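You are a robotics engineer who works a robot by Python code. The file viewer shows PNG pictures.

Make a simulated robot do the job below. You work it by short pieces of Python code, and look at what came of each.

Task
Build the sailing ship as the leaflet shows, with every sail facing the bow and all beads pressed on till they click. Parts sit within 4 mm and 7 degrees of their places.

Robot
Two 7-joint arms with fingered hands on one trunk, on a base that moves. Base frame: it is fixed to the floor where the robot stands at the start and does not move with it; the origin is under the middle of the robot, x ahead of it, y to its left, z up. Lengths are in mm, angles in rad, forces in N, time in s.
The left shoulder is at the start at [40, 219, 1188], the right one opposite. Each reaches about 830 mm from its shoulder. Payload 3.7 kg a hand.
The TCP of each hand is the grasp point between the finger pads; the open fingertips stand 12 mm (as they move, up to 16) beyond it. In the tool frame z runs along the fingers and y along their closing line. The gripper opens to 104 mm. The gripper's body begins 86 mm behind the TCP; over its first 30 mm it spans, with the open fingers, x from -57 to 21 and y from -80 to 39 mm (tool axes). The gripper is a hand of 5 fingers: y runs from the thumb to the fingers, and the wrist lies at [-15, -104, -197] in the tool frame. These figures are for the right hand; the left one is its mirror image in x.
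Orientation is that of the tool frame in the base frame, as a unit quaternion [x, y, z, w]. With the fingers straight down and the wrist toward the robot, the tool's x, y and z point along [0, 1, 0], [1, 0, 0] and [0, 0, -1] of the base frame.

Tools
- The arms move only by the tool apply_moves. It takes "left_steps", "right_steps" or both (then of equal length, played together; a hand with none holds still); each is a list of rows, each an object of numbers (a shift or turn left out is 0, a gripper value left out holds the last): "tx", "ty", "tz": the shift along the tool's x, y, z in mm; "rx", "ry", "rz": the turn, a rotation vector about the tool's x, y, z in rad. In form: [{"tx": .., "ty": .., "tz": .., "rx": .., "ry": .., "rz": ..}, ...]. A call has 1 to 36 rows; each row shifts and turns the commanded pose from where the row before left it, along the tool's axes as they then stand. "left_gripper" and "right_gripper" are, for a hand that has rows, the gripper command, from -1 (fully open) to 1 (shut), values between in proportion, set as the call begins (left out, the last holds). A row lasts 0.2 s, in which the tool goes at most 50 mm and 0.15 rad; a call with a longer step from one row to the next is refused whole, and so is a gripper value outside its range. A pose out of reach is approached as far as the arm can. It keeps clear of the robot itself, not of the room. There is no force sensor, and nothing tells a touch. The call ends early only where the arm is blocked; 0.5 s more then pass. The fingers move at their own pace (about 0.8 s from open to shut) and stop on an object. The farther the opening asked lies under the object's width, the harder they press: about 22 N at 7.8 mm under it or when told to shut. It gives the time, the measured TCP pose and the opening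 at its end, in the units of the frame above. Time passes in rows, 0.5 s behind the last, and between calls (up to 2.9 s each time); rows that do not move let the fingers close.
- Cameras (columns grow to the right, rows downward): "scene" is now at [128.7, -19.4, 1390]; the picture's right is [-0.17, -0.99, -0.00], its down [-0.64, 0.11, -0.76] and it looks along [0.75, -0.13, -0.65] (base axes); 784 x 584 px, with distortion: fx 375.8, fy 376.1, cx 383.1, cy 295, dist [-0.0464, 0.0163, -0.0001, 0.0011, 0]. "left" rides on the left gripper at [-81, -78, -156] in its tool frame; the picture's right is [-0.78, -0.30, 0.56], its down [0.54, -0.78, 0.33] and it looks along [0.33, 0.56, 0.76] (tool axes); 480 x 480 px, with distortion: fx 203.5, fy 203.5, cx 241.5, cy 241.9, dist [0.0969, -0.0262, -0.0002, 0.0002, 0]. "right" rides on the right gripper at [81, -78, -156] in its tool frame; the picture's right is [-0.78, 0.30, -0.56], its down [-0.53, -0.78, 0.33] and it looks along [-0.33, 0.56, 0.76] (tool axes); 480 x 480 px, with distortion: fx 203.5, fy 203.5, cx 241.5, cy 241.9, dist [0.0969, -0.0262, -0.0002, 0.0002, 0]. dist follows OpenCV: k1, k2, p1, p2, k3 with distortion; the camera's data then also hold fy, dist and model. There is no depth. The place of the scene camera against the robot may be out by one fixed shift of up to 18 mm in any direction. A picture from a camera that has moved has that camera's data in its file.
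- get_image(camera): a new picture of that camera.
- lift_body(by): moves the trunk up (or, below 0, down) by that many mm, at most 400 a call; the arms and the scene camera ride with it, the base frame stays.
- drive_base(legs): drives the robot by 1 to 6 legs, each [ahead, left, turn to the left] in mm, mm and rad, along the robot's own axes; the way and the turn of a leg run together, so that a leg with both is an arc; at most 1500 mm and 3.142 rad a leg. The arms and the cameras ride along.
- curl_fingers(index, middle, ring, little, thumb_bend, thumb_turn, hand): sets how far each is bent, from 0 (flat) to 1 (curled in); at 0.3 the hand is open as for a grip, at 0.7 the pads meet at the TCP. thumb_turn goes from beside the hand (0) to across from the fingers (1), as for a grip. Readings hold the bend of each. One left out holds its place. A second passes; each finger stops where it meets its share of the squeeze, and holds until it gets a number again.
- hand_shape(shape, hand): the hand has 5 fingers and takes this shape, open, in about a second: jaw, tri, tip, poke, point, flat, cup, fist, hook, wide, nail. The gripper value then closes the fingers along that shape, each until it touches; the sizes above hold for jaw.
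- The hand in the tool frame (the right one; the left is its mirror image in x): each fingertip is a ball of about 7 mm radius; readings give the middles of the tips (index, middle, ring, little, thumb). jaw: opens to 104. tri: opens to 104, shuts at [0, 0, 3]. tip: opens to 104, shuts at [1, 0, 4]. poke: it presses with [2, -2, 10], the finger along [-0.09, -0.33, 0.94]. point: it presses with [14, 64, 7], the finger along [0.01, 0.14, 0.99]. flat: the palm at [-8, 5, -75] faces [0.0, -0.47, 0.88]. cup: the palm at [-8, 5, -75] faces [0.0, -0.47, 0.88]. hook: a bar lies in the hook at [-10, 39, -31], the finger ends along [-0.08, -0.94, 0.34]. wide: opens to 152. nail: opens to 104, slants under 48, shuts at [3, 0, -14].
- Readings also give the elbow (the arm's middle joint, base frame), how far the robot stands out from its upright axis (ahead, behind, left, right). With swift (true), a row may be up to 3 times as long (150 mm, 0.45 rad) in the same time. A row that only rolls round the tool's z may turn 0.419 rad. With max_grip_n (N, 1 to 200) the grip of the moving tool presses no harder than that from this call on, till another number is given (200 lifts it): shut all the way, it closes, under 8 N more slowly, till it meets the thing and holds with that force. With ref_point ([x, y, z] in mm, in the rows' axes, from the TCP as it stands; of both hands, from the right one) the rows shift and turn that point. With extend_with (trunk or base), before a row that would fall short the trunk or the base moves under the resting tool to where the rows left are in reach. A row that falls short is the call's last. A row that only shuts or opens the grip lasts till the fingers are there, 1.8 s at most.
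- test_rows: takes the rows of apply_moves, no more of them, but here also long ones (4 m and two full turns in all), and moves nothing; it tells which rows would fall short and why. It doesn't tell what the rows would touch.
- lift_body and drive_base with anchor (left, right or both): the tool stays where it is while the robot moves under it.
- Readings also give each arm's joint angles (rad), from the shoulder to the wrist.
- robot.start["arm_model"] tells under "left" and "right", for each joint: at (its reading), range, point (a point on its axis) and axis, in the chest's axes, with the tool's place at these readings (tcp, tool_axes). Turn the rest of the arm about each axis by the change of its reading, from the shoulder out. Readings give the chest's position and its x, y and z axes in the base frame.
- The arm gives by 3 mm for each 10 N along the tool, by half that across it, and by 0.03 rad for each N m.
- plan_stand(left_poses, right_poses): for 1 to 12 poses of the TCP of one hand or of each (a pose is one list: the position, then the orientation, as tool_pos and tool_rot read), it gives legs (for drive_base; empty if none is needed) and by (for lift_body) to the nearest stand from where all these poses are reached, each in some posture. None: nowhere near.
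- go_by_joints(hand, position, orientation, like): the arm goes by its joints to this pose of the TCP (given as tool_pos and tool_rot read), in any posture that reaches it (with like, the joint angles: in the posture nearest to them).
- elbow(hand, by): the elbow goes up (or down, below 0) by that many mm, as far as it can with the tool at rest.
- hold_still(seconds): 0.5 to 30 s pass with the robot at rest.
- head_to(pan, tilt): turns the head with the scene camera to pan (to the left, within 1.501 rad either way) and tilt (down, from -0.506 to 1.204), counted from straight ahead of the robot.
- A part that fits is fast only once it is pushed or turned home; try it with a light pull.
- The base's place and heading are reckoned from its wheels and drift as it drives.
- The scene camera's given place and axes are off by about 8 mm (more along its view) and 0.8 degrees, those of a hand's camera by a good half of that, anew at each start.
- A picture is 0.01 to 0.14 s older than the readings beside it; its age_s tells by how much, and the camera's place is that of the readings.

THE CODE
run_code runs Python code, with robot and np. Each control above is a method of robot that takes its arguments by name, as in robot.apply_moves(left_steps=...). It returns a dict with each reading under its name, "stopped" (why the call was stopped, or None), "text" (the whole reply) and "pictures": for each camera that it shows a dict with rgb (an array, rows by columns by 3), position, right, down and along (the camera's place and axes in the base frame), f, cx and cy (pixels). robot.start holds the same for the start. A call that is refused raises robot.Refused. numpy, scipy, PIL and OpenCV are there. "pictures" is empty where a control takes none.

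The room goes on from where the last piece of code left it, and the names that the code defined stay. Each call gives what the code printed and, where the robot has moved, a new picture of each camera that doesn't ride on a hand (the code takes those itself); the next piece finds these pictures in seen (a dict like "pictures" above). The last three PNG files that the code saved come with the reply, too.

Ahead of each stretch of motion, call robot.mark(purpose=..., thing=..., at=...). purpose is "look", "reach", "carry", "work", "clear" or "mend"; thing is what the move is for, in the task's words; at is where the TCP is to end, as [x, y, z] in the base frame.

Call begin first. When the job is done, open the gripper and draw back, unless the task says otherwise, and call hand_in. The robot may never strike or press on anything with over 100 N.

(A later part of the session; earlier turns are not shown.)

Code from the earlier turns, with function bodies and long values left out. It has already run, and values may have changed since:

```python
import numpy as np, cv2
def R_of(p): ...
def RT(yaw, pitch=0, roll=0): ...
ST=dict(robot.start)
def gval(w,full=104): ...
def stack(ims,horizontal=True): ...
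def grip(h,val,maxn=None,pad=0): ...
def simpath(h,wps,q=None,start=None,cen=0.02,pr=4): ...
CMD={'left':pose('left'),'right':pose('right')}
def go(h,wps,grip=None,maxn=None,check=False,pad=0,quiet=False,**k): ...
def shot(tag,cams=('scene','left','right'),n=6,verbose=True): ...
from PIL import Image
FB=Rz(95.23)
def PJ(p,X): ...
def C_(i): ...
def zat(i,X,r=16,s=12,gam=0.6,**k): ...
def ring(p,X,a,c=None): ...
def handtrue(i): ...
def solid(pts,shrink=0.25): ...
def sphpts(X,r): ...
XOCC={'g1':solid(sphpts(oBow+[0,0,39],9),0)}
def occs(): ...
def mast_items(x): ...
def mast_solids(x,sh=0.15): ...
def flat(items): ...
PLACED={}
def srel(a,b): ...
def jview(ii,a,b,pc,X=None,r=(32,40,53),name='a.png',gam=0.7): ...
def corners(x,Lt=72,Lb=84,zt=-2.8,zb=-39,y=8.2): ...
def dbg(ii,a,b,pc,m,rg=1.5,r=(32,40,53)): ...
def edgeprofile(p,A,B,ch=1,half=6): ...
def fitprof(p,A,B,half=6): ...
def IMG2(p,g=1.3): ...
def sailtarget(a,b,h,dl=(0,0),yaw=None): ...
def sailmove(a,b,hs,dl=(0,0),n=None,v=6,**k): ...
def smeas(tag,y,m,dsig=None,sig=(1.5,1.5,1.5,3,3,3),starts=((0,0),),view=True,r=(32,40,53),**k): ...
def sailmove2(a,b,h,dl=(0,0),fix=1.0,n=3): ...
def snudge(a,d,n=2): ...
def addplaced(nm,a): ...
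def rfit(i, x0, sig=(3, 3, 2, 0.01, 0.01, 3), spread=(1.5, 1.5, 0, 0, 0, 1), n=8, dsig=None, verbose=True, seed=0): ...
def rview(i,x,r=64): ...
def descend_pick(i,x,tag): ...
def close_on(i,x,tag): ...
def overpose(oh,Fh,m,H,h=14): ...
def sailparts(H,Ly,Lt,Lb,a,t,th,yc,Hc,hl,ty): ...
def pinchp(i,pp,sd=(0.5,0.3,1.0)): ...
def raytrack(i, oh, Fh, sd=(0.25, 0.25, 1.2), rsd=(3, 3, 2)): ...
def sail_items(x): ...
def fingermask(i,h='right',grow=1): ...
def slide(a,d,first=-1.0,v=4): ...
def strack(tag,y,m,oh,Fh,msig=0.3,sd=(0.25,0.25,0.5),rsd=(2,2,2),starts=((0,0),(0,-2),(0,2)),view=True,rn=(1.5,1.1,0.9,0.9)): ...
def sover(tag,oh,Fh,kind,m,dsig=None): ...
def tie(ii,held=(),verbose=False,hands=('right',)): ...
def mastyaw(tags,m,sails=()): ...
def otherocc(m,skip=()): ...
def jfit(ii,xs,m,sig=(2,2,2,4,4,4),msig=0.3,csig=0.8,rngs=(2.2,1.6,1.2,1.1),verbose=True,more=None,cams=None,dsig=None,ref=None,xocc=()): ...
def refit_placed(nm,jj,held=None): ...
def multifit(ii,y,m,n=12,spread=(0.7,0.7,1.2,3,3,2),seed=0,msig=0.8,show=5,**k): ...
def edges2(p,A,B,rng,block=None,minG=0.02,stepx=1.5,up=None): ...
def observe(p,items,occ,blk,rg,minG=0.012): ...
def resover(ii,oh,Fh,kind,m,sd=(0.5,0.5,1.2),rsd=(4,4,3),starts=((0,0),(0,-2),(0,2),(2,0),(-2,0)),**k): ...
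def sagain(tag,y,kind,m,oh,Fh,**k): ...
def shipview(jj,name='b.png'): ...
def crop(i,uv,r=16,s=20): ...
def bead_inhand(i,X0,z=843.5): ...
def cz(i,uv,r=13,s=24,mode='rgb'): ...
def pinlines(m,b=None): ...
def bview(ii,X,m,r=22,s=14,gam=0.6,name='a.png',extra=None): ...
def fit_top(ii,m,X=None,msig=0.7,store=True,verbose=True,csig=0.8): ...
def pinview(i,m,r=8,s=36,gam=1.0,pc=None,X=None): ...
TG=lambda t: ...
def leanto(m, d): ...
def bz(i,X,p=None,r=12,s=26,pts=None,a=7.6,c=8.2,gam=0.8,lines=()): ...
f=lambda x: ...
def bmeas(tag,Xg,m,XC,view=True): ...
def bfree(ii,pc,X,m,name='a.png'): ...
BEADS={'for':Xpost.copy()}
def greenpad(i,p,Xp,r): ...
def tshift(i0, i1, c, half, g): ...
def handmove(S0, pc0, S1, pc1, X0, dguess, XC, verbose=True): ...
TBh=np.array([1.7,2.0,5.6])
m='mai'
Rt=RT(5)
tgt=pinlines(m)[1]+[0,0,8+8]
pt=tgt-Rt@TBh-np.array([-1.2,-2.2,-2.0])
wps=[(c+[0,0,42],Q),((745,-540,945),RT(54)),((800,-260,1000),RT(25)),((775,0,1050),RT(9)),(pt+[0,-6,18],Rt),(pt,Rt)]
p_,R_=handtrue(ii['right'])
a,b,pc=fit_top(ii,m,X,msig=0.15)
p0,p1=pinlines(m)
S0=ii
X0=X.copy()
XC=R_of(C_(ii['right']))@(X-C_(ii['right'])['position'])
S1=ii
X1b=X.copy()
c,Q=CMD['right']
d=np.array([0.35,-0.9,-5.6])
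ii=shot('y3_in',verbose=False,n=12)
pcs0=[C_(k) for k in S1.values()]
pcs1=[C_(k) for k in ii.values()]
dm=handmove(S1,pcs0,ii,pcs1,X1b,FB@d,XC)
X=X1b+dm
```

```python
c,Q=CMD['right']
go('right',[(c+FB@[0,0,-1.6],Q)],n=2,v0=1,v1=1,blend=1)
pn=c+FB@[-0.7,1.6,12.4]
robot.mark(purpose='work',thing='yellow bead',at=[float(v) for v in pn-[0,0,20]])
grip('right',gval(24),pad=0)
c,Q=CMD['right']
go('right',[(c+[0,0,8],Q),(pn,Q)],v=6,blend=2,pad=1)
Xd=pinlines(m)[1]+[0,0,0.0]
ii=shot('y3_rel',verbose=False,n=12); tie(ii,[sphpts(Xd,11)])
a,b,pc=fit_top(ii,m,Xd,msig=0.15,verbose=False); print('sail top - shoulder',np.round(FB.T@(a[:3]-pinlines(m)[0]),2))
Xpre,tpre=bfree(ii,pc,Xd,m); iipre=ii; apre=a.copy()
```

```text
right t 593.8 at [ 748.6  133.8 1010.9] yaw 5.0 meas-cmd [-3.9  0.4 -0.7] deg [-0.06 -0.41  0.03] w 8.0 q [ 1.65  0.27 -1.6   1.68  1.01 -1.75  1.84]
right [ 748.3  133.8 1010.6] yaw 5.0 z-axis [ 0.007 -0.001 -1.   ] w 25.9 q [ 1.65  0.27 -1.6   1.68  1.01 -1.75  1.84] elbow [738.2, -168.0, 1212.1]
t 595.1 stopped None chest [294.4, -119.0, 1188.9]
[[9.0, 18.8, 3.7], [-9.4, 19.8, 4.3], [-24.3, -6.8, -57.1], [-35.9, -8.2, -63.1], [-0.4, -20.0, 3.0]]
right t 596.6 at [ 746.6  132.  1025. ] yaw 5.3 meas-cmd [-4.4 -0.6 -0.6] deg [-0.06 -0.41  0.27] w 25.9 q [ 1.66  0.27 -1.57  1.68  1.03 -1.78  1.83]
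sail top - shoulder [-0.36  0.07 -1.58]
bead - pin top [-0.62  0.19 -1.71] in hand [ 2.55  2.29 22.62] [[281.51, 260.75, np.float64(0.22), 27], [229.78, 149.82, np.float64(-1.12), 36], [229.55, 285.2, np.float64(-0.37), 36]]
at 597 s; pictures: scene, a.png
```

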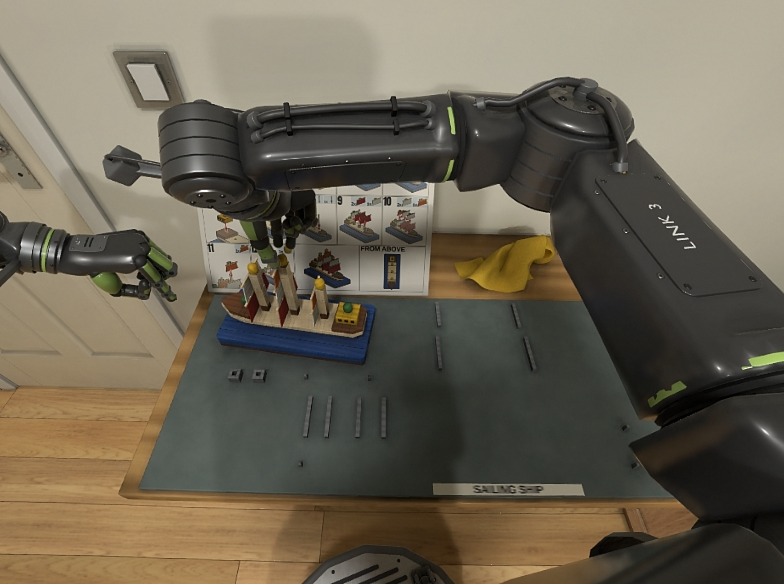

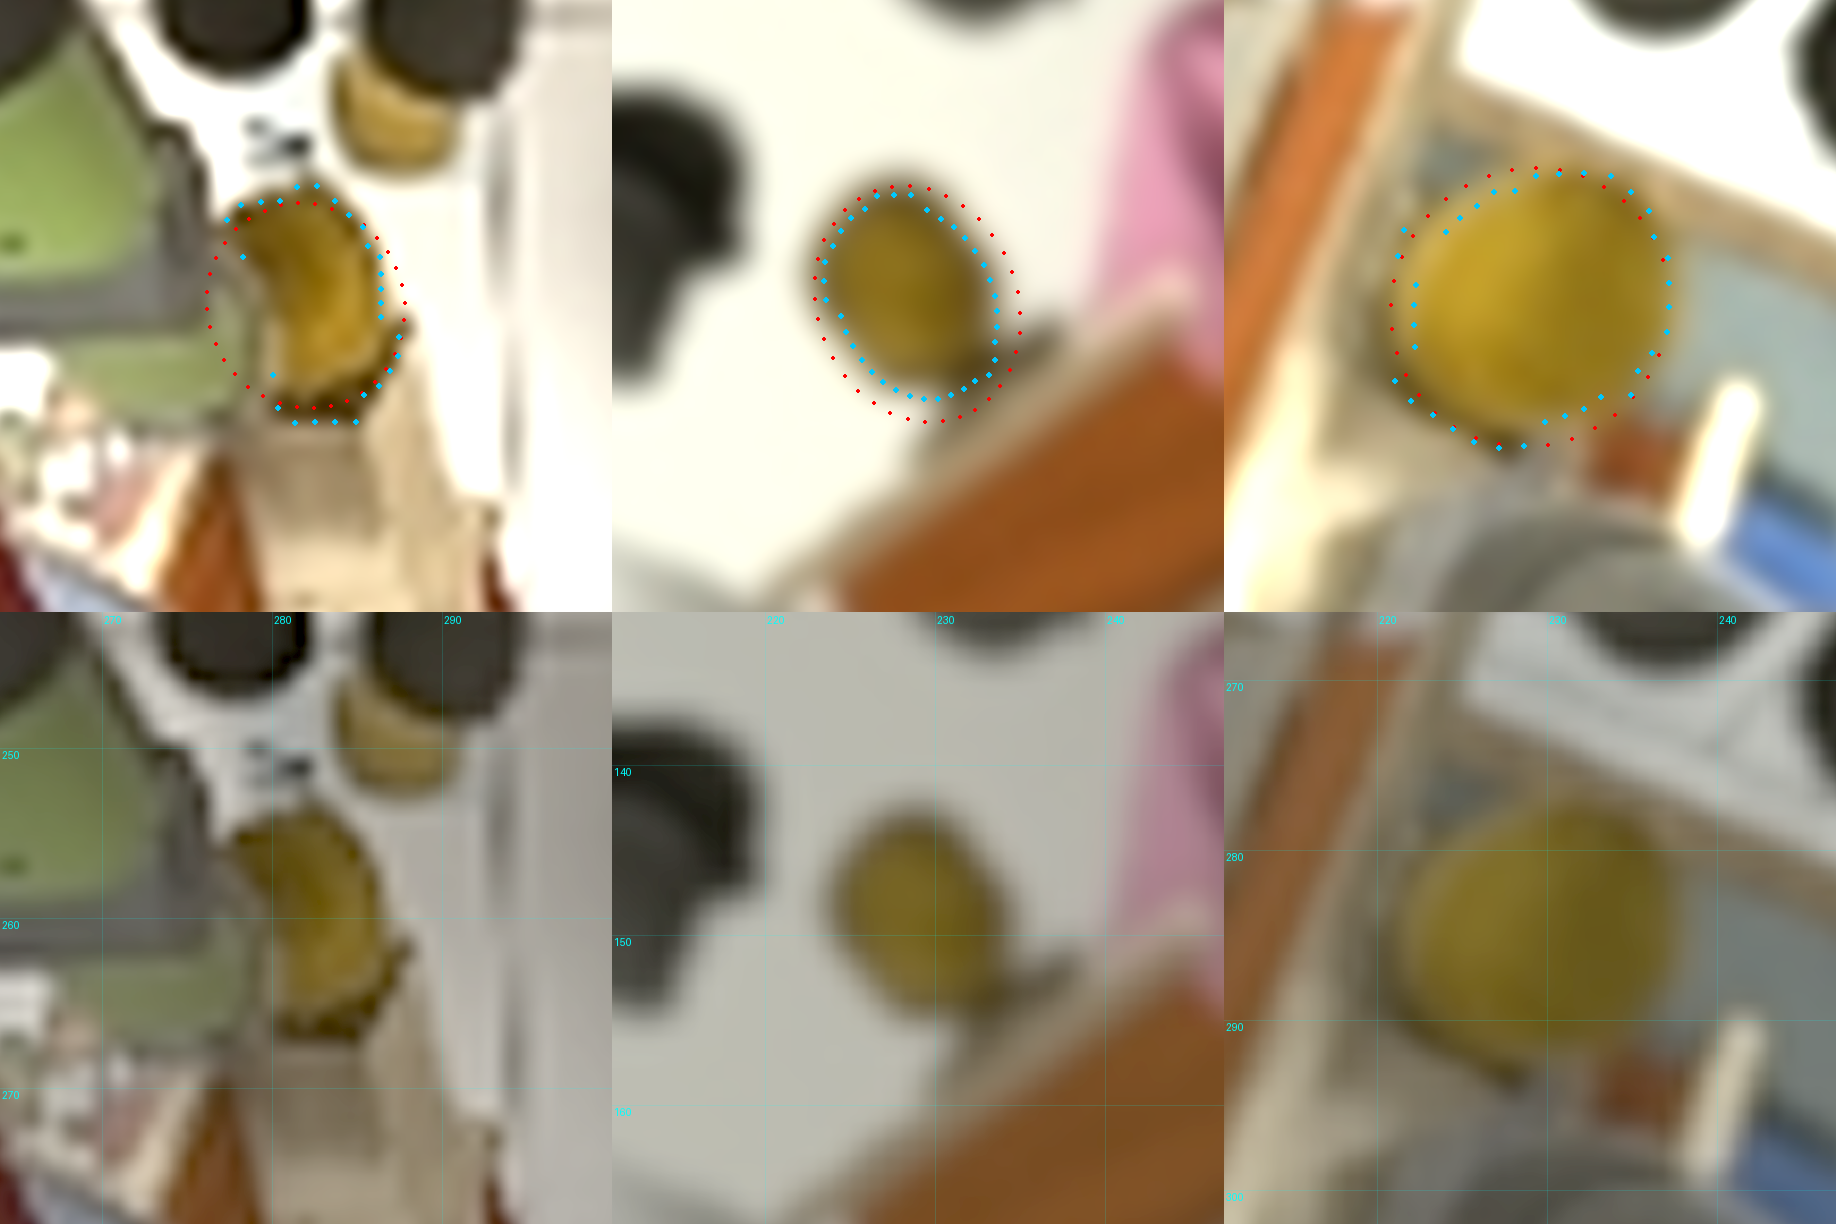

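```python
c,Q=CMD['right']; pn=c+FB@[0.1,-0.2,0]
go('right',[(pn,Q)],grip=gval(3),maxn=22,n=2,v0=1,v1=1,blend=1,pad=1); print(ST['right_fingertips'],ST['right_width'])
go('right',[(pn-[0,0,16.5],Q)],v=3.5,v0=0.8,v1=0.7,blend=1,pad=0); print(ST['right_fingertips'],ST['right_width'])
ii=shot('y3_press',verbose=False,n=6); tie(ii,[sphpts(Xd,11)])
stack([stack([zat(i_,Xd,r=24,s=13,gam=0.6,lines=[ring(C_(i_),Xpre+[0,0,1],7.6,8.2)]) for i_ in ii.values()]),stack([zat(i_,Xd-[0,0,50],r=78,s=4,gam=0.6) for i_ in ii.values()])],horizontal=False).save('a.png')
```

```text
right t 598.0 at [ 746.7  131.8 1024.8] yaw 4.9 meas-cmd [-4.5 -0.9 -0.8] deg [ 0.01 -0.32 -0.06] w 2.3 q [ 1.66  0.27 -1.57  1.68  1.03 -1.78  1.83]
[[6.9, 8.6, 4.3], [-9.1, 8.3, 3.8], [-24.6, -7.0, -55.5], [-36.0, -8.0, -60.6], [-1.2, -9.6, 2.9]] 2.3
right t 599.7 at [ 747.7  131.6 1012.5] yaw 5.1 meas-cmd [-3.5 -1.1  3.4] deg [ 0.11 -0.56  0.11] w 4.3 q [ 1.64  0.27 -1.59  1.68  1.   -1.76  1.84]
[[10.0, 9.5, 3.8], [-7.1, 7.4, 3.8], [-24.6, -7.0, -55.5], [-36.0, -8.0, -60.6], [-0.1, -12.5, 3.1]] 4.3
at 600 s; pictures: scene, a.png
```

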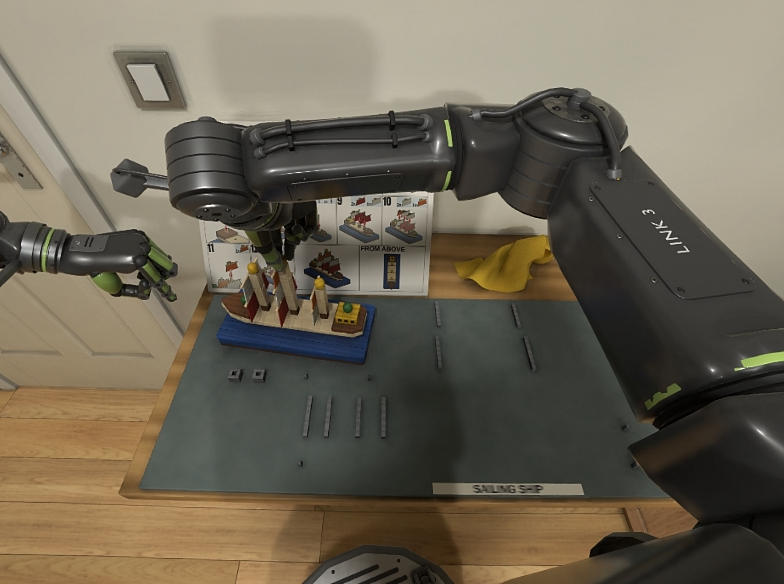

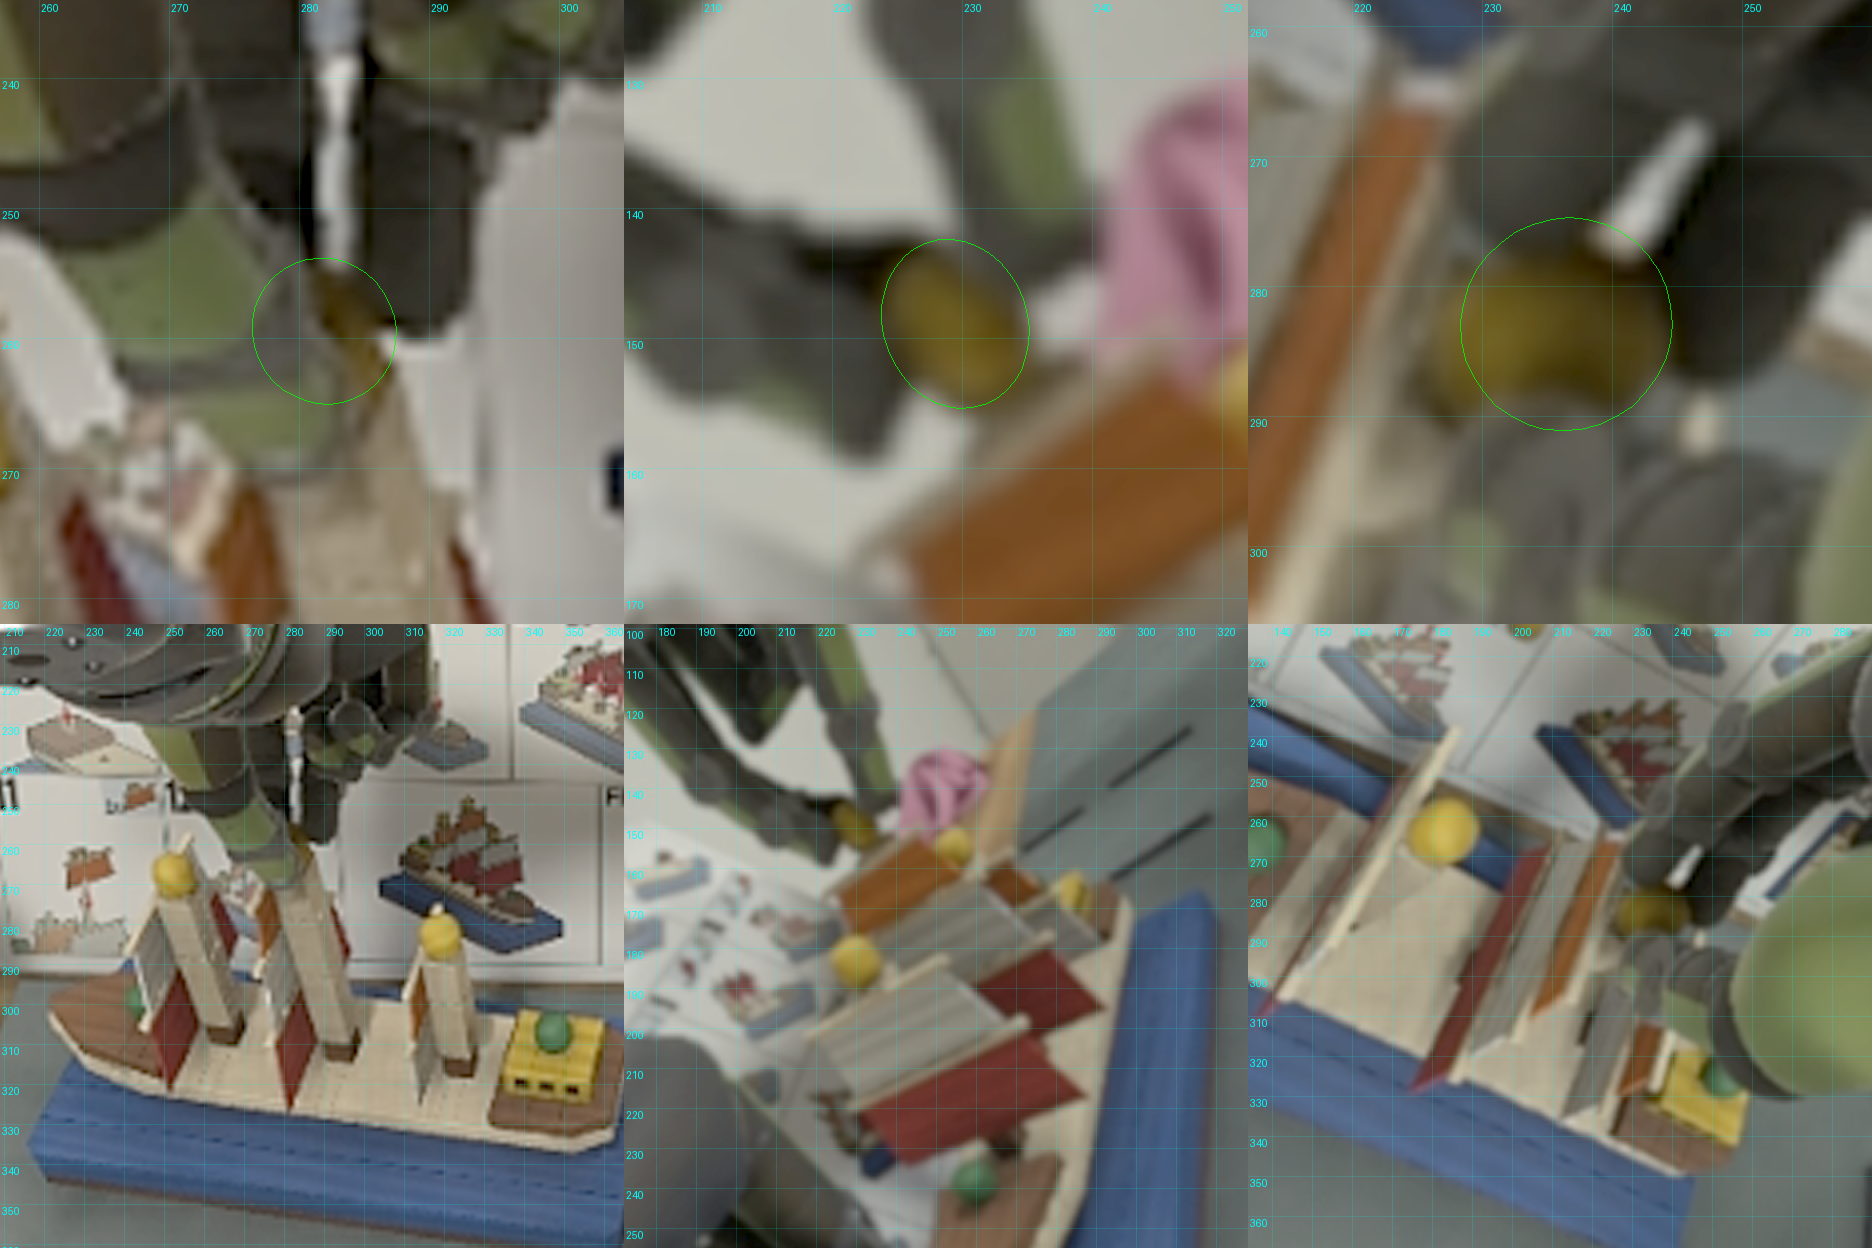

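```python
c,Q=CMD['right']
go('right',[(c-[0,0,4],Q)],grip=1.0,maxn=15,n=3,v0=1,v1=1,blend=1,pad=1); print(ST['right_fingertips'],ST['right_width'])
ii=shot('y3_press2',verbose=False,n=6); tie(ii,[sphpts(Xd,11)])
stack([stack([zat(i_,Xd,r=24,s=13,gam=0.6,lines=[ring(C_(i_),Xpre+[0,0,1],7.6,8.2)]) for i_ in ii.values()]),stack([zat(i_,Xd-[0,0,50],r=78,s=4,gam=0.6) for i_ in ii.values()])],horizontal=False).save('a.png')
```

```text
right t 601.0 at [ 746.4  132.1 1006.6] yaw 5.1 meas-cmd [-4.8 -0.6  1.5] deg [ 0.26 -0.39  0.11] w 1.4 q [ 1.63  0.27 -1.61  1.69  1.   -1.74  1.85]
[[9.9, 9.4, 4.0], [-8.4, 2.7, 0.5], [-24.5, -6.9, -62.0], [-36.2, -7.3, -68.4], [-2.2, -3.4, 1.2]] 1.4
at 601 s; pictures: scene, a.png
```

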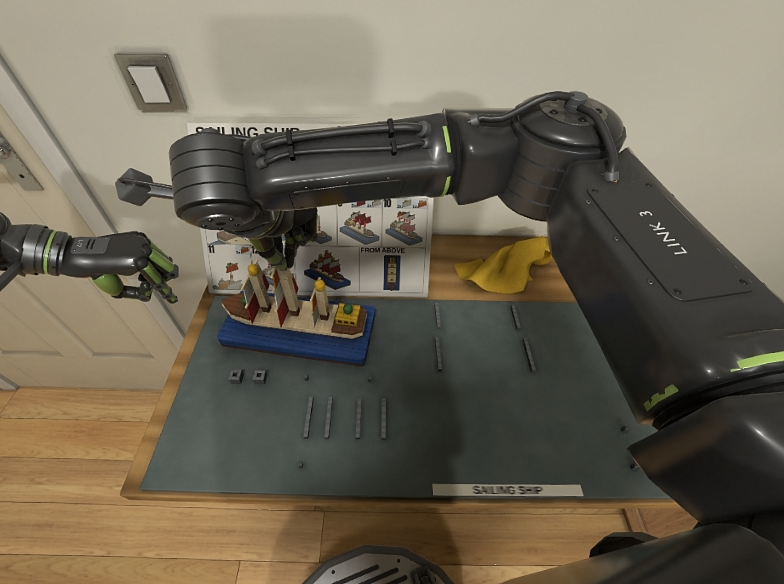

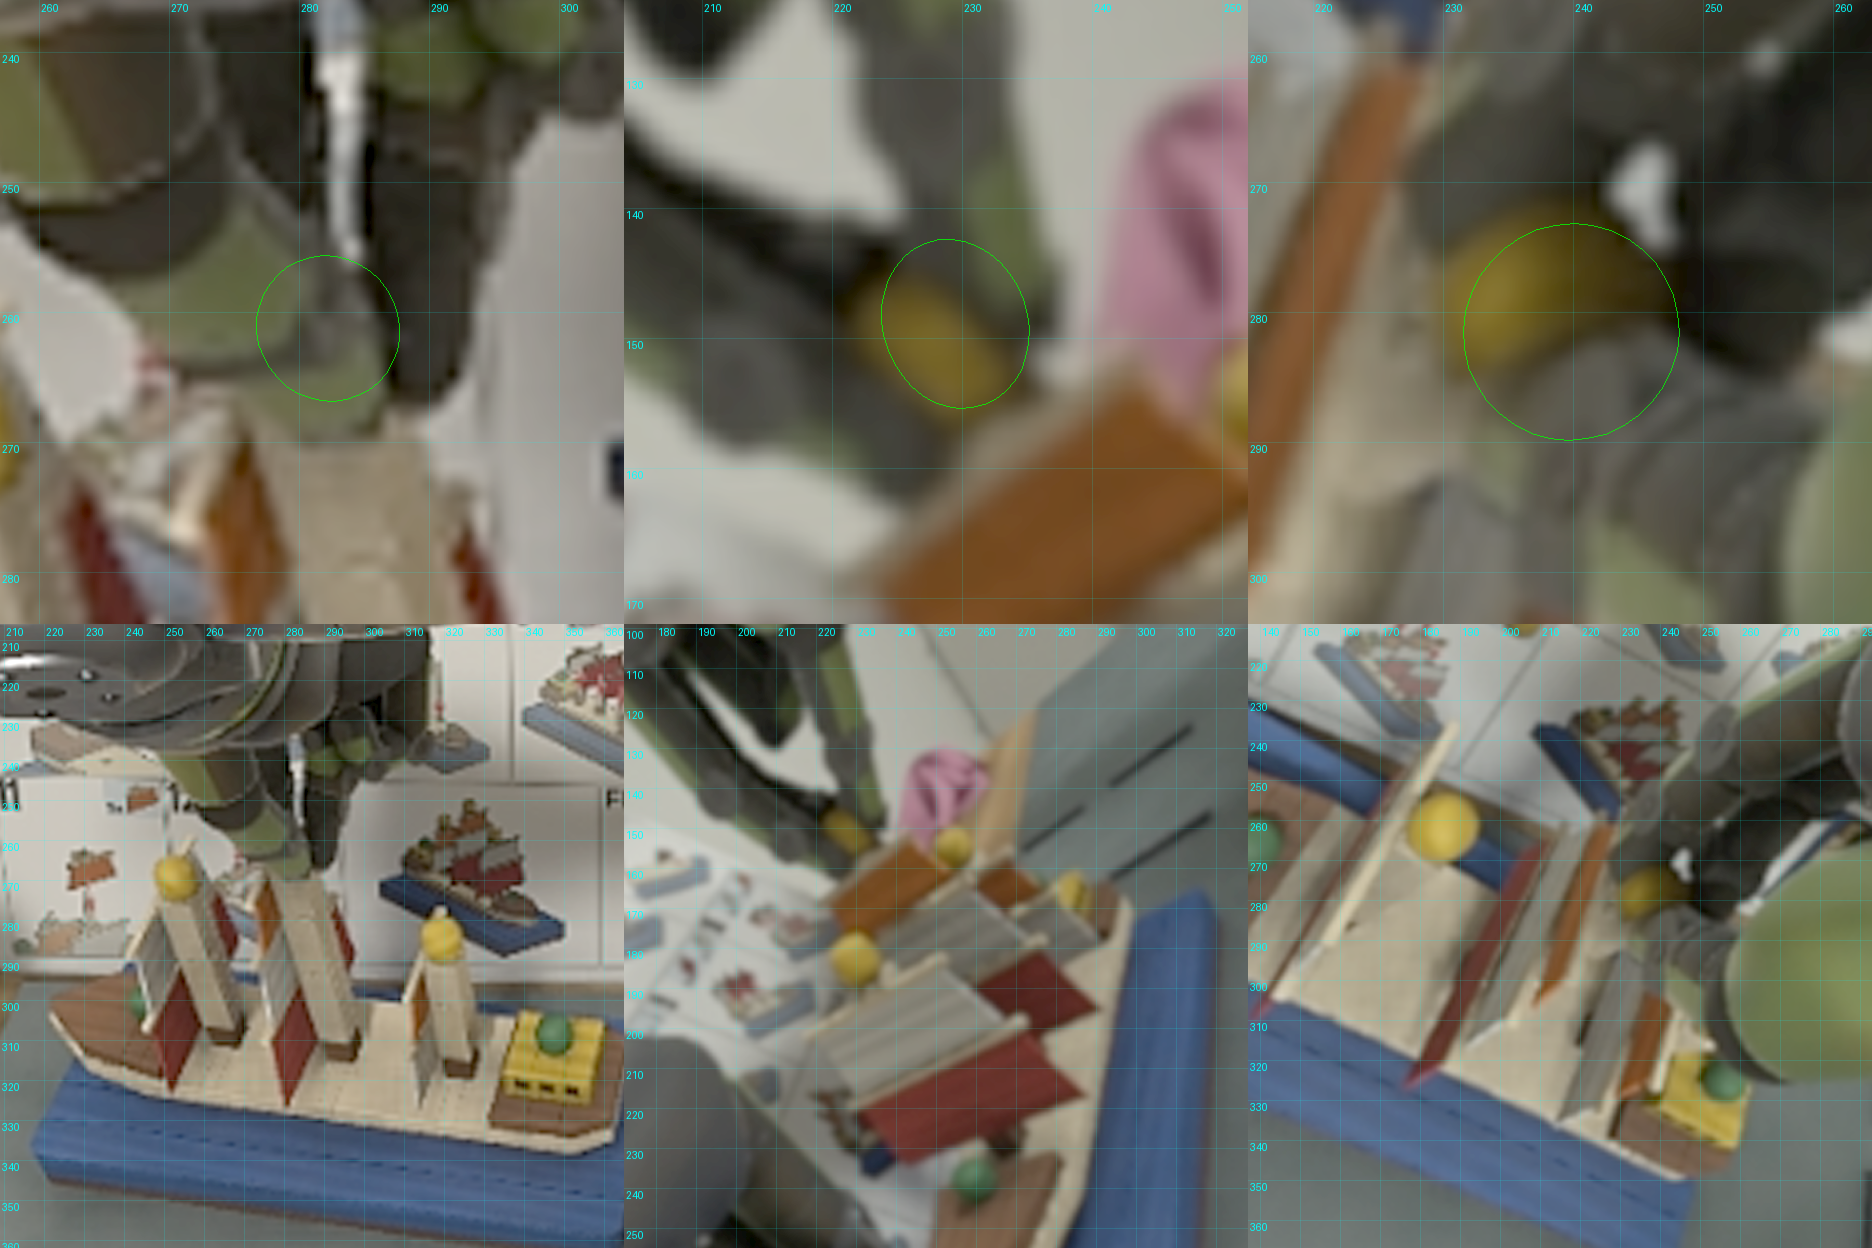

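```python
c,Q=CMD['right']
robot.mark(purpose='work',thing='yellow bead (light pull)',at=[float(v) for v in c+[0,0,7]])
go('right',[(c+FB@[0.5,-1.0,3.8],Q)],grip=gval(20),n=2,v0=1,v1=1,blend=1,pad=2); print(ST['right_fingertips'],ST['right_width'])
ii=shot('y3_after',verbose=False,n=12); tie(ii,[sphpts(Xd,11)])
stack([stack([zat(i_,Xd,r=18,s=17,gam=0.6) for i_ in S_.values()]) for S_ in (iipre,ii)],horizontal=False).save('b.png')
```

```text
right t 602.2 at [ 748.7  133.2 1006.8] yaw 5.1 meas-cmd [-3.5 -0.1 -2.1] deg [-0.06 -0.41  0.11] w 21.0 q [ 1.64  0.27 -1.61  1.68  1.   -1.74  1.84]
[[9.0, 17.0, 4.6], [-9.1, 17.0, 4.1], [-24.0, -7.3, -55.6], [-35.3, -7.4, -62.7], [0.0, -18.2, 2.7]] 21.0
at 602 s; pictures: scene, b.png
```

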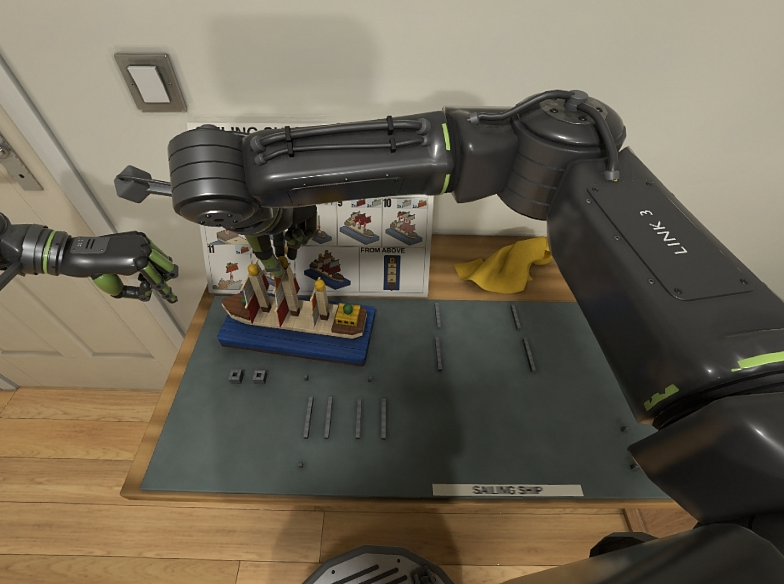

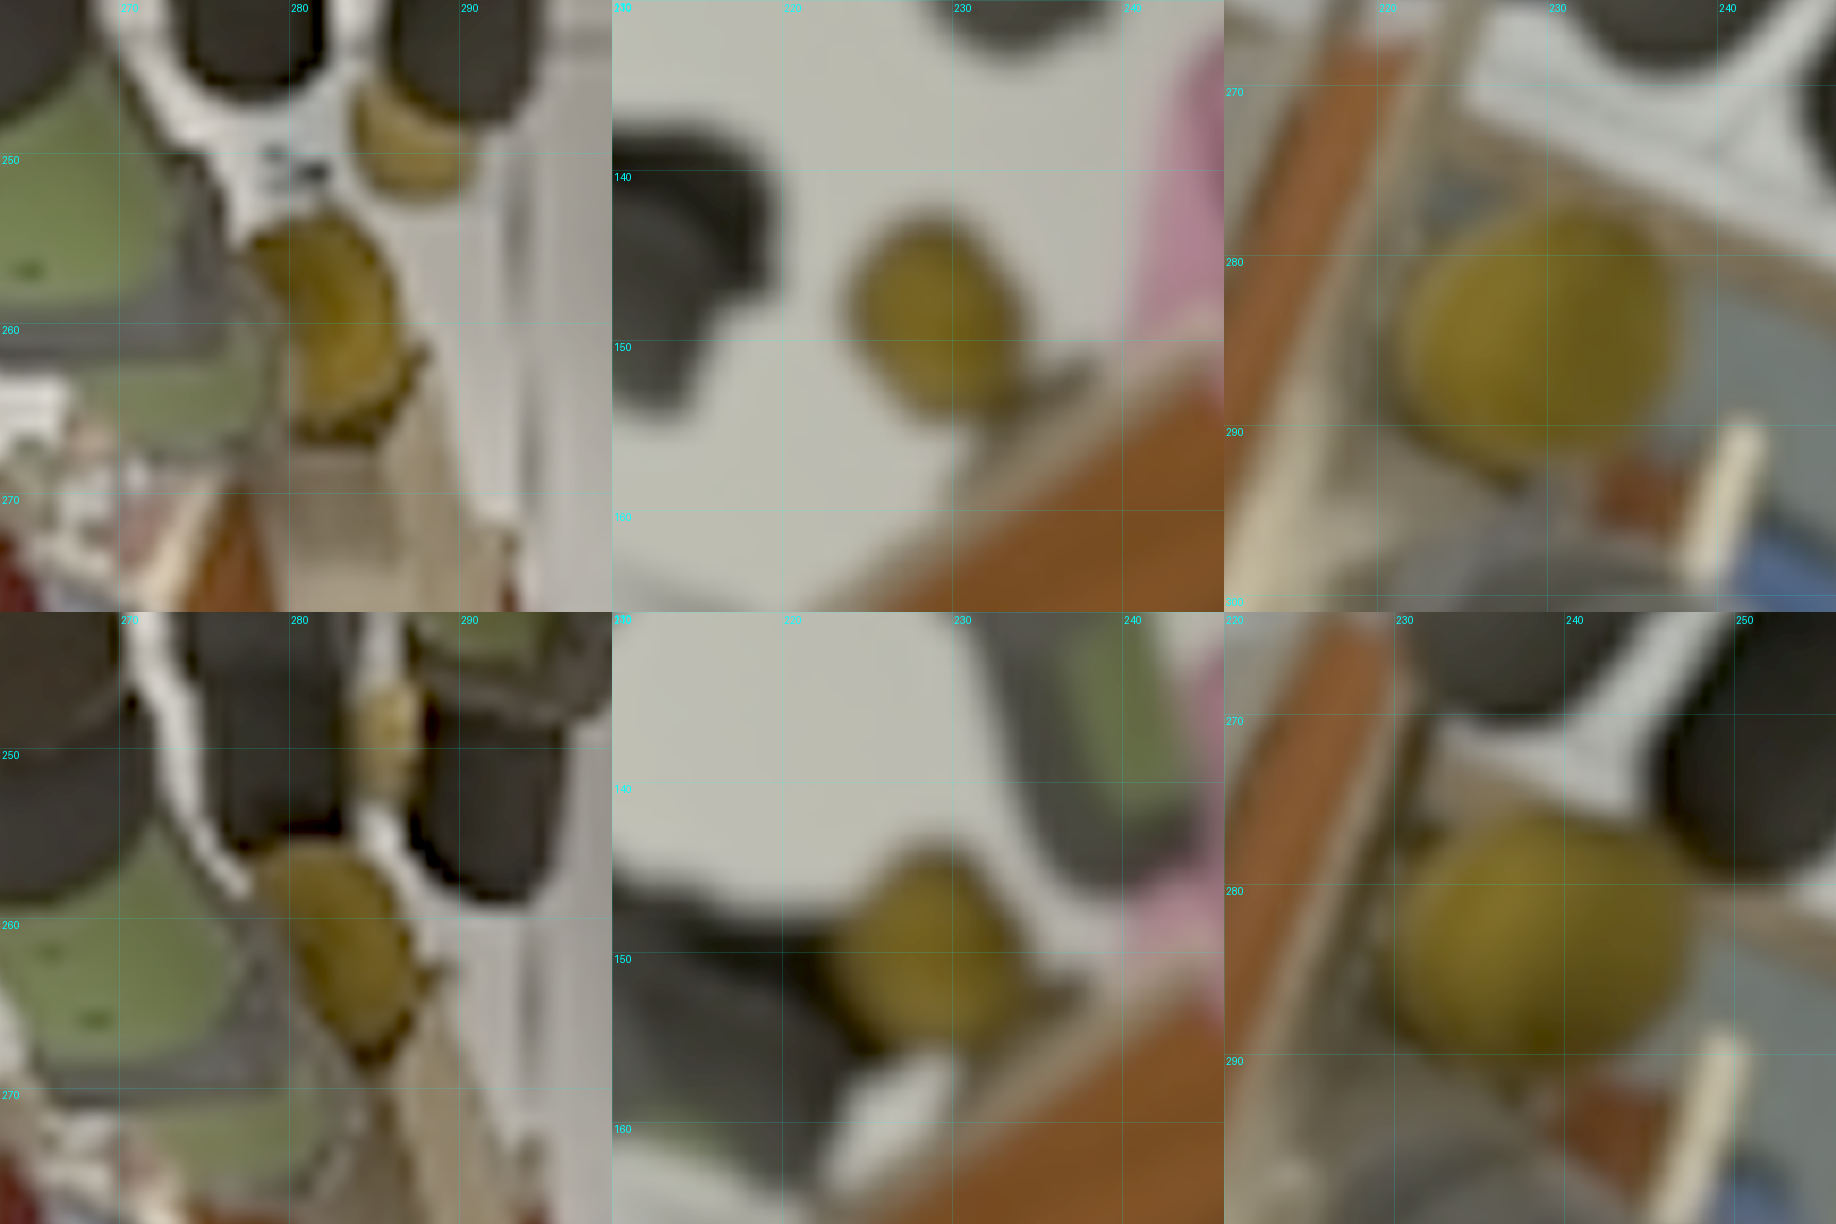

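```python
grip('right',1.0,3,pad=1)
ii0=shot('y3_pull0',verbose=False,n=8)
c,Q=CMD['right']
go('right',[(c+[0,0,3.5],Q)],n=2,v0=1,v1=1,blend=1,pad=1); print(ST['right_fingertips'],ST['right_width'])
ii=shot('y3_pull1',verbose=False,n=8); tie(ii,[sphpts(Xd,11)]); tie(ii0,[sphpts(Xd,11)])
Xm=pinlines(m)[0]-[0,0,45]
stack([stack([zat(S_[k],Xm,r=48,s=9,gam=0.6) for k in ('scene','left')]) for S_ in (ii0,ii)],horizontal=False).save('a.png')
```

```text
right [ 748.6  133.2 1006.7] yaw 5.1 z-axis [ 0.007 -0.001 -1.   ] w 8.4 q [ 1.64  0.27 -1.61  1.68  1.   -1.74  1.84] elbow [739.5, -170.9, 1212.9]
t 603.5 stopped None chest [294.6, -119.5, 1191.4]
[[8.6, 11.1, 3.6], [-7.8, 10.4, 4.2], [-24.8, -7.1, -59.2], [-35.9, -8.5, -65.3], [-0.2, -11.5, 3.3]]
right t 604.5 at [ 747.5  132.9 1011.4] yaw 5.1 meas-cmd [-4.7 -0.4 -1. ] deg [-0.06 -0.41  0.11] w 8.4 q [ 1.64  0.27 -1.6   1.68  1.01 -1.75  1.84]
[[9.0, 10.1, 3.9], [-7.8, 10.4, 4.2], [-23.5, -7.2, -59.4], [-35.7, -7.7, -65.8], [-0.2, -11.5, 3.3]] 8.4
at 605 s; pictures: scene, a.png
```

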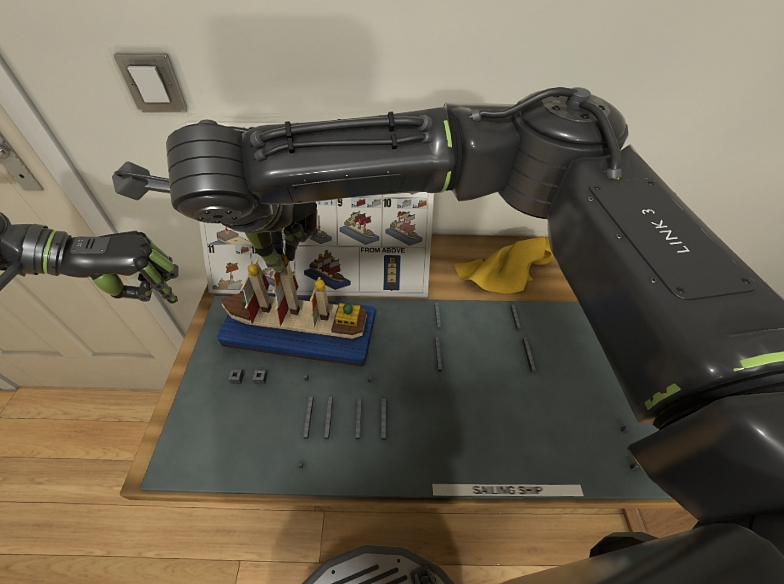

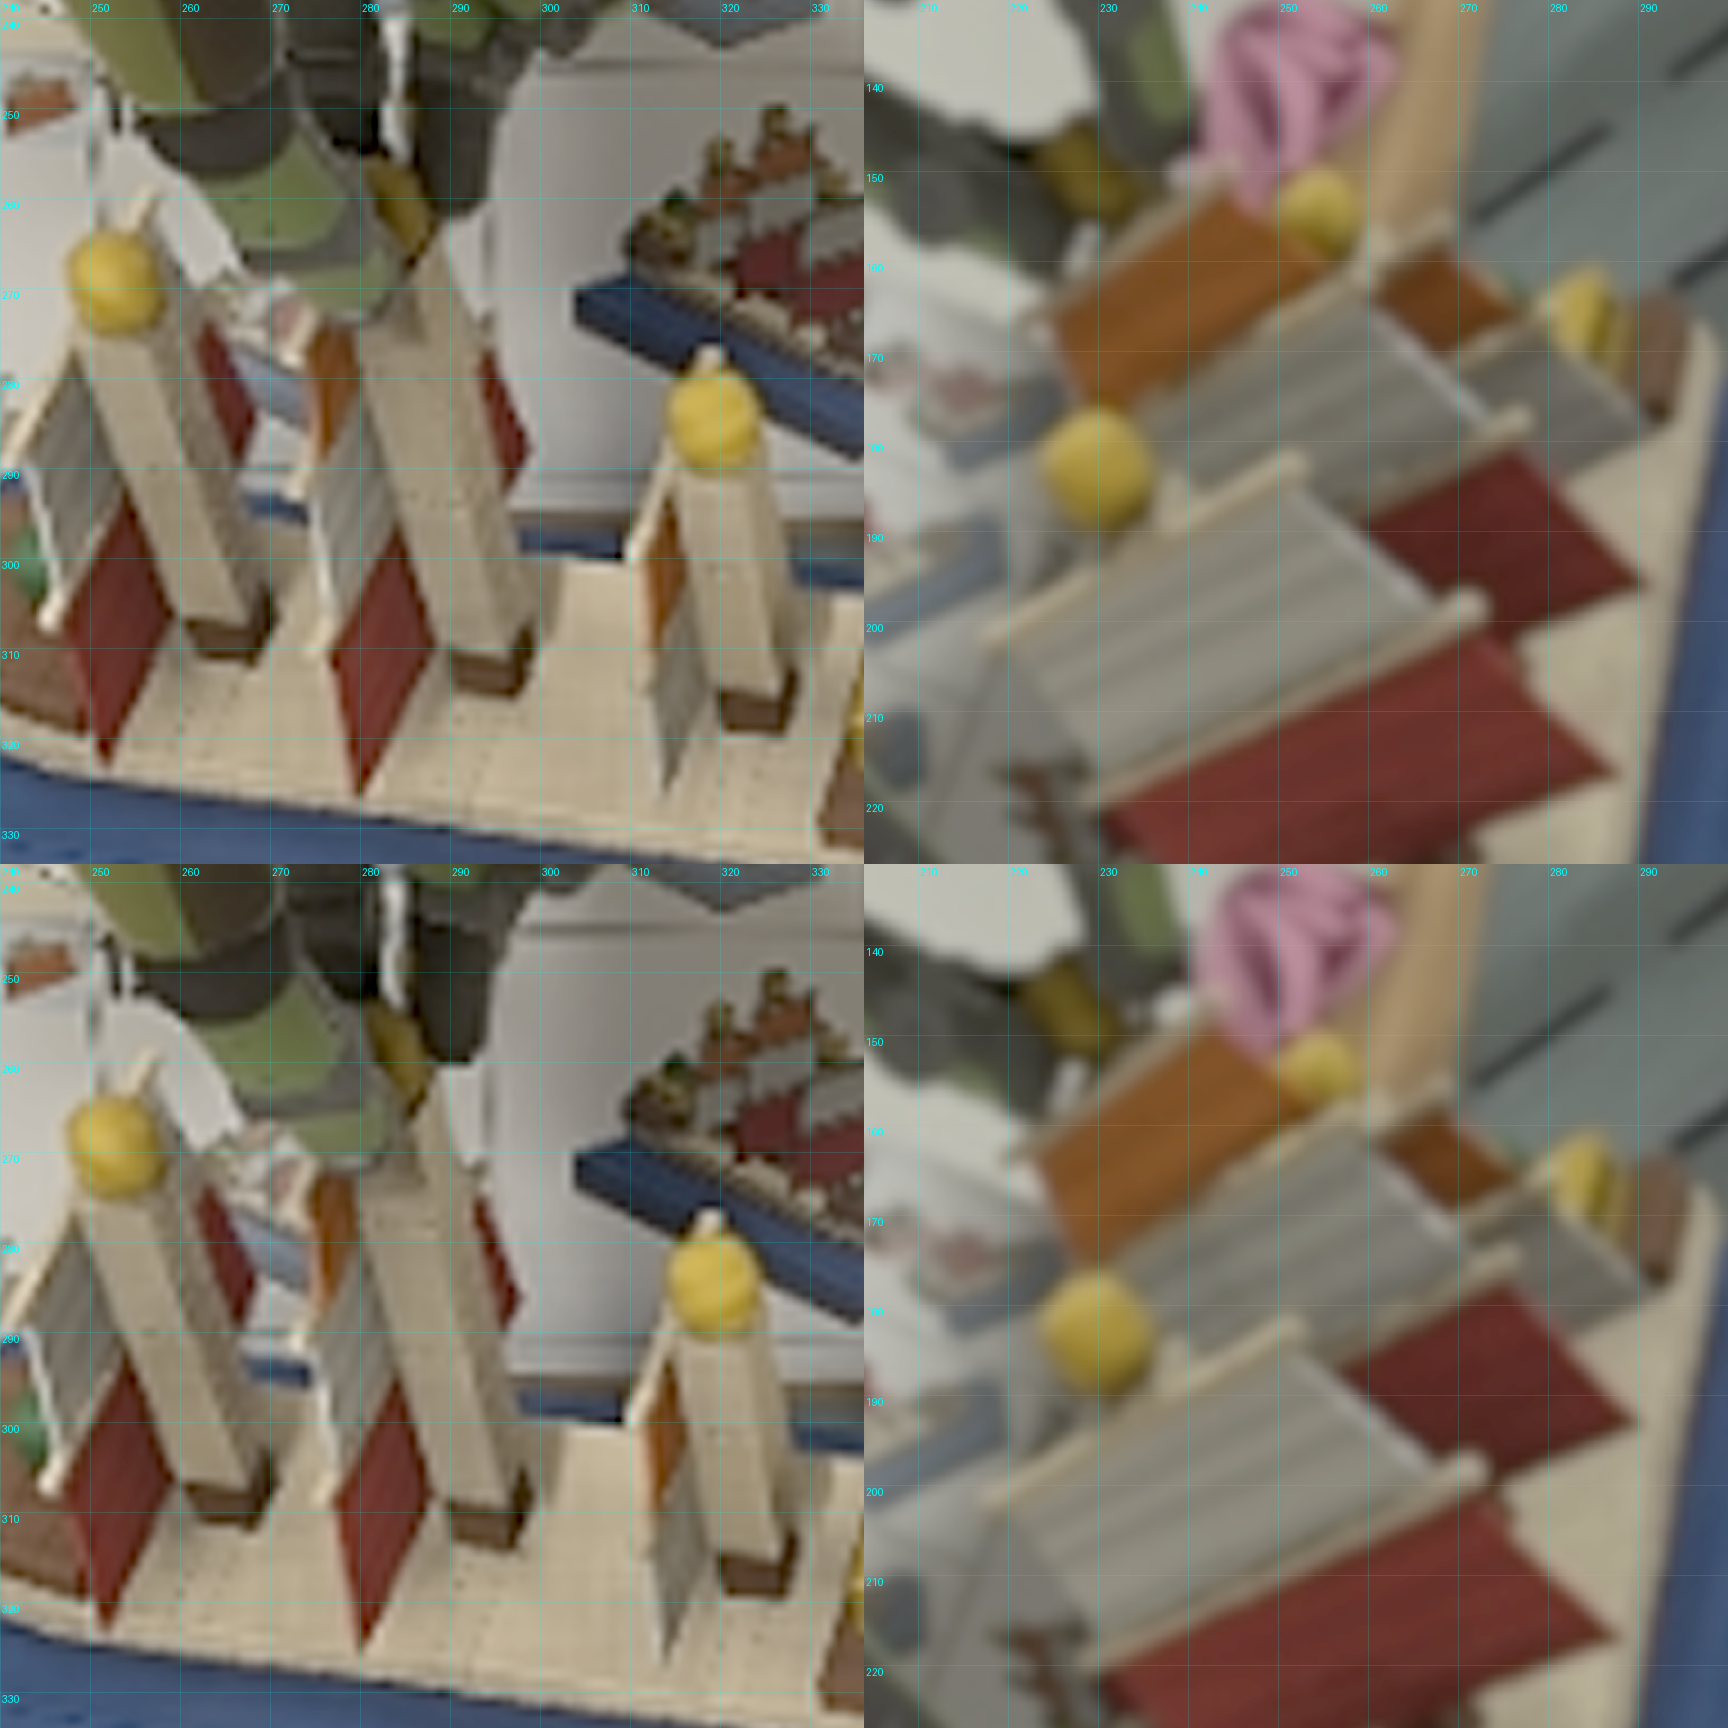

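```python
c,Q=CMD['right']
go('right',[(c-[0,0,4.0],Q)],n=2,v0=1,v1=1,blend=1)
c,Q=CMD['right']; pe=c+FB@[-25,0,70]
robot.mark(purpose='clear',thing='yellow bead',at=[float(v) for v in pe])
grip('right',gval(34))
go('right',[(c+[0,0,32],Q),(pe,Q)],pad=1,blend=6)
BEADS['mai']=pinlines('mai')[1]-[0,0,1.6]; XOCC['y_mai']=solid(sphpts(BEADS['mai'],8.3))
ff=shot('final1',verbose=False,n=12); tie(ff,[])
shipview(ff)
```

```text
right t 605.2 at [ 749.   134.3 1008.6] yaw 5.1 meas-cmd [-3.2  1.   0.2] deg [-0.06 -0.41  0.11] w 8.4 q [ 1.64  0.27 -1.6   1.68  1.   -1.74  1.84]
right [ 748.9  134.4 1008.5] yaw 5.1 z-axis [ 0.007 -0.001 -1.   ] w 33.3 q [ 1.64  0.27 -1.6   1.68  1.   -1.74  1.84] elbow [739.9, -171.7, 1213.3]
t 606.6 stopped None chest [294.5, -119.5, 1191.4]
[[9.1, 23.9, 4.2], [-8.3, 24.3, 4.3], [-24.6, -7.5, -55.9], [-35.2, -7.5, -61.4], [-0.1, -24.7, 2.9]]
right t 608.0 at [ 748.4  108.3 1077.9] yaw 5.1 meas-cmd [-6.  -0.1 -0.5] deg [-0.06 -0.41  0.11] w 33.3 q [ 1.81  0.34 -1.58  1.74  1.17 -1.79  1.81]
at 608 s; pictures: scene
```

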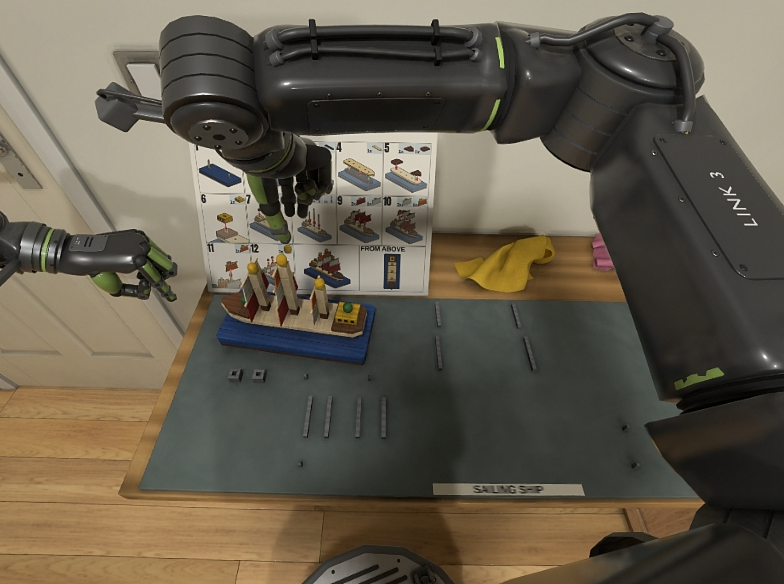

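```python
im=Image.open('b.png'); print(im.size); im.resize((im.size[0]*7//10,im.size[1]*7//10),Image.LANCZOS).save('a.png')
old={k:v.copy() for k,v in PLACED.items()}
xo=[solid(sphpts(X_,8.8)) for X_ in BEADS.values()]
for nm in list(PLACED):
    m_=nm.split('_')[1]; x=PLACED.pop(nm); rs=[]
    try:
        for dy in (-3,0,3):
            z=x.copy(); z[5]+=dy
            rs.append(jfit(ff,z,m_,sig=(1.2,1.2,1.2,2,2,6),rngs=(2.0,1.4,1.0,0.9),msig=0.2,xocc=xo,verbose=False,ref=[]))
    finally: PLACED[nm]=x
    a=max(rs,key=lambda q:q[3])[0]; p0_=pinlines(m_)[0]
    print(nm,'yaw off bow',[round(r[0][5]-5.23,1) for r in rs],[round(r[3]) for r in rs],'top - shoulder',np.round(FB.T@(a[:3]-p0_),1),'lean',np.round(a[3:5],1),'dz vs placed %.1f'%(a[2]-x[2]))
```

```text
(2592, 1792)
white_miz yaw off bow [np.float64(-2.7), np.float64(-2.7), np.float64(-2.7)] [77, 78, 77] top - shoulder [ -0.6   0.2 -24.4] lean [-0.7  0.5] dz vs placed 0.3
red_mai yaw off bow [np.float64(-0.9), np.float64(-0.9), np.float64(-1.0)] [134, 134, 135] top - shoulder [ -0.5   0.1 -56.4] lean [-0.9  0.2] dz vs placed -0.4
white_mai yaw off bow [np.float64(-0.4), np.float64(-0.5), np.float64(-0.4)] [85, 83, 84] top - shoulder [ -0.8   0.6 -24.4] lean [-0.8  0.4] dz vs placed 0.8
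red_for yaw off bow [np.float64(0.8), np.float64(1.0), np.float64(1.0)] [121, 123, 123] top - shoulder [ -1.2  -0.4 -32.9] lean [-0.9  0.3] dz vs placed -0.8
white_for yaw off bow [np.float64(0.5), np.float64(0.6), np.float64(0.7)] [161, 144, 141] top - shoulder [-1.   0.6 -0.2] lean [-0.3  0.4] dz vs placed 0.6
orange_miz yaw off bow [np.float64(-0.5), np.float64(-0.5), np.float64(-0.4)] [102, 102, 102] top - shoulder [-0.2 -1.  -1.1] lean [3.3 0.6] dz vs placed -0.0
orange_mai yaw off bow [np.float64(2.6), np.float64(2.9), np.float64(3.0)] [106, 109, 108] top - shoulder [-0.4 -0.4 -0.9] lean [1.1 1. ] dz vs placed 0.7
at 608 s; pictures: a.png
```

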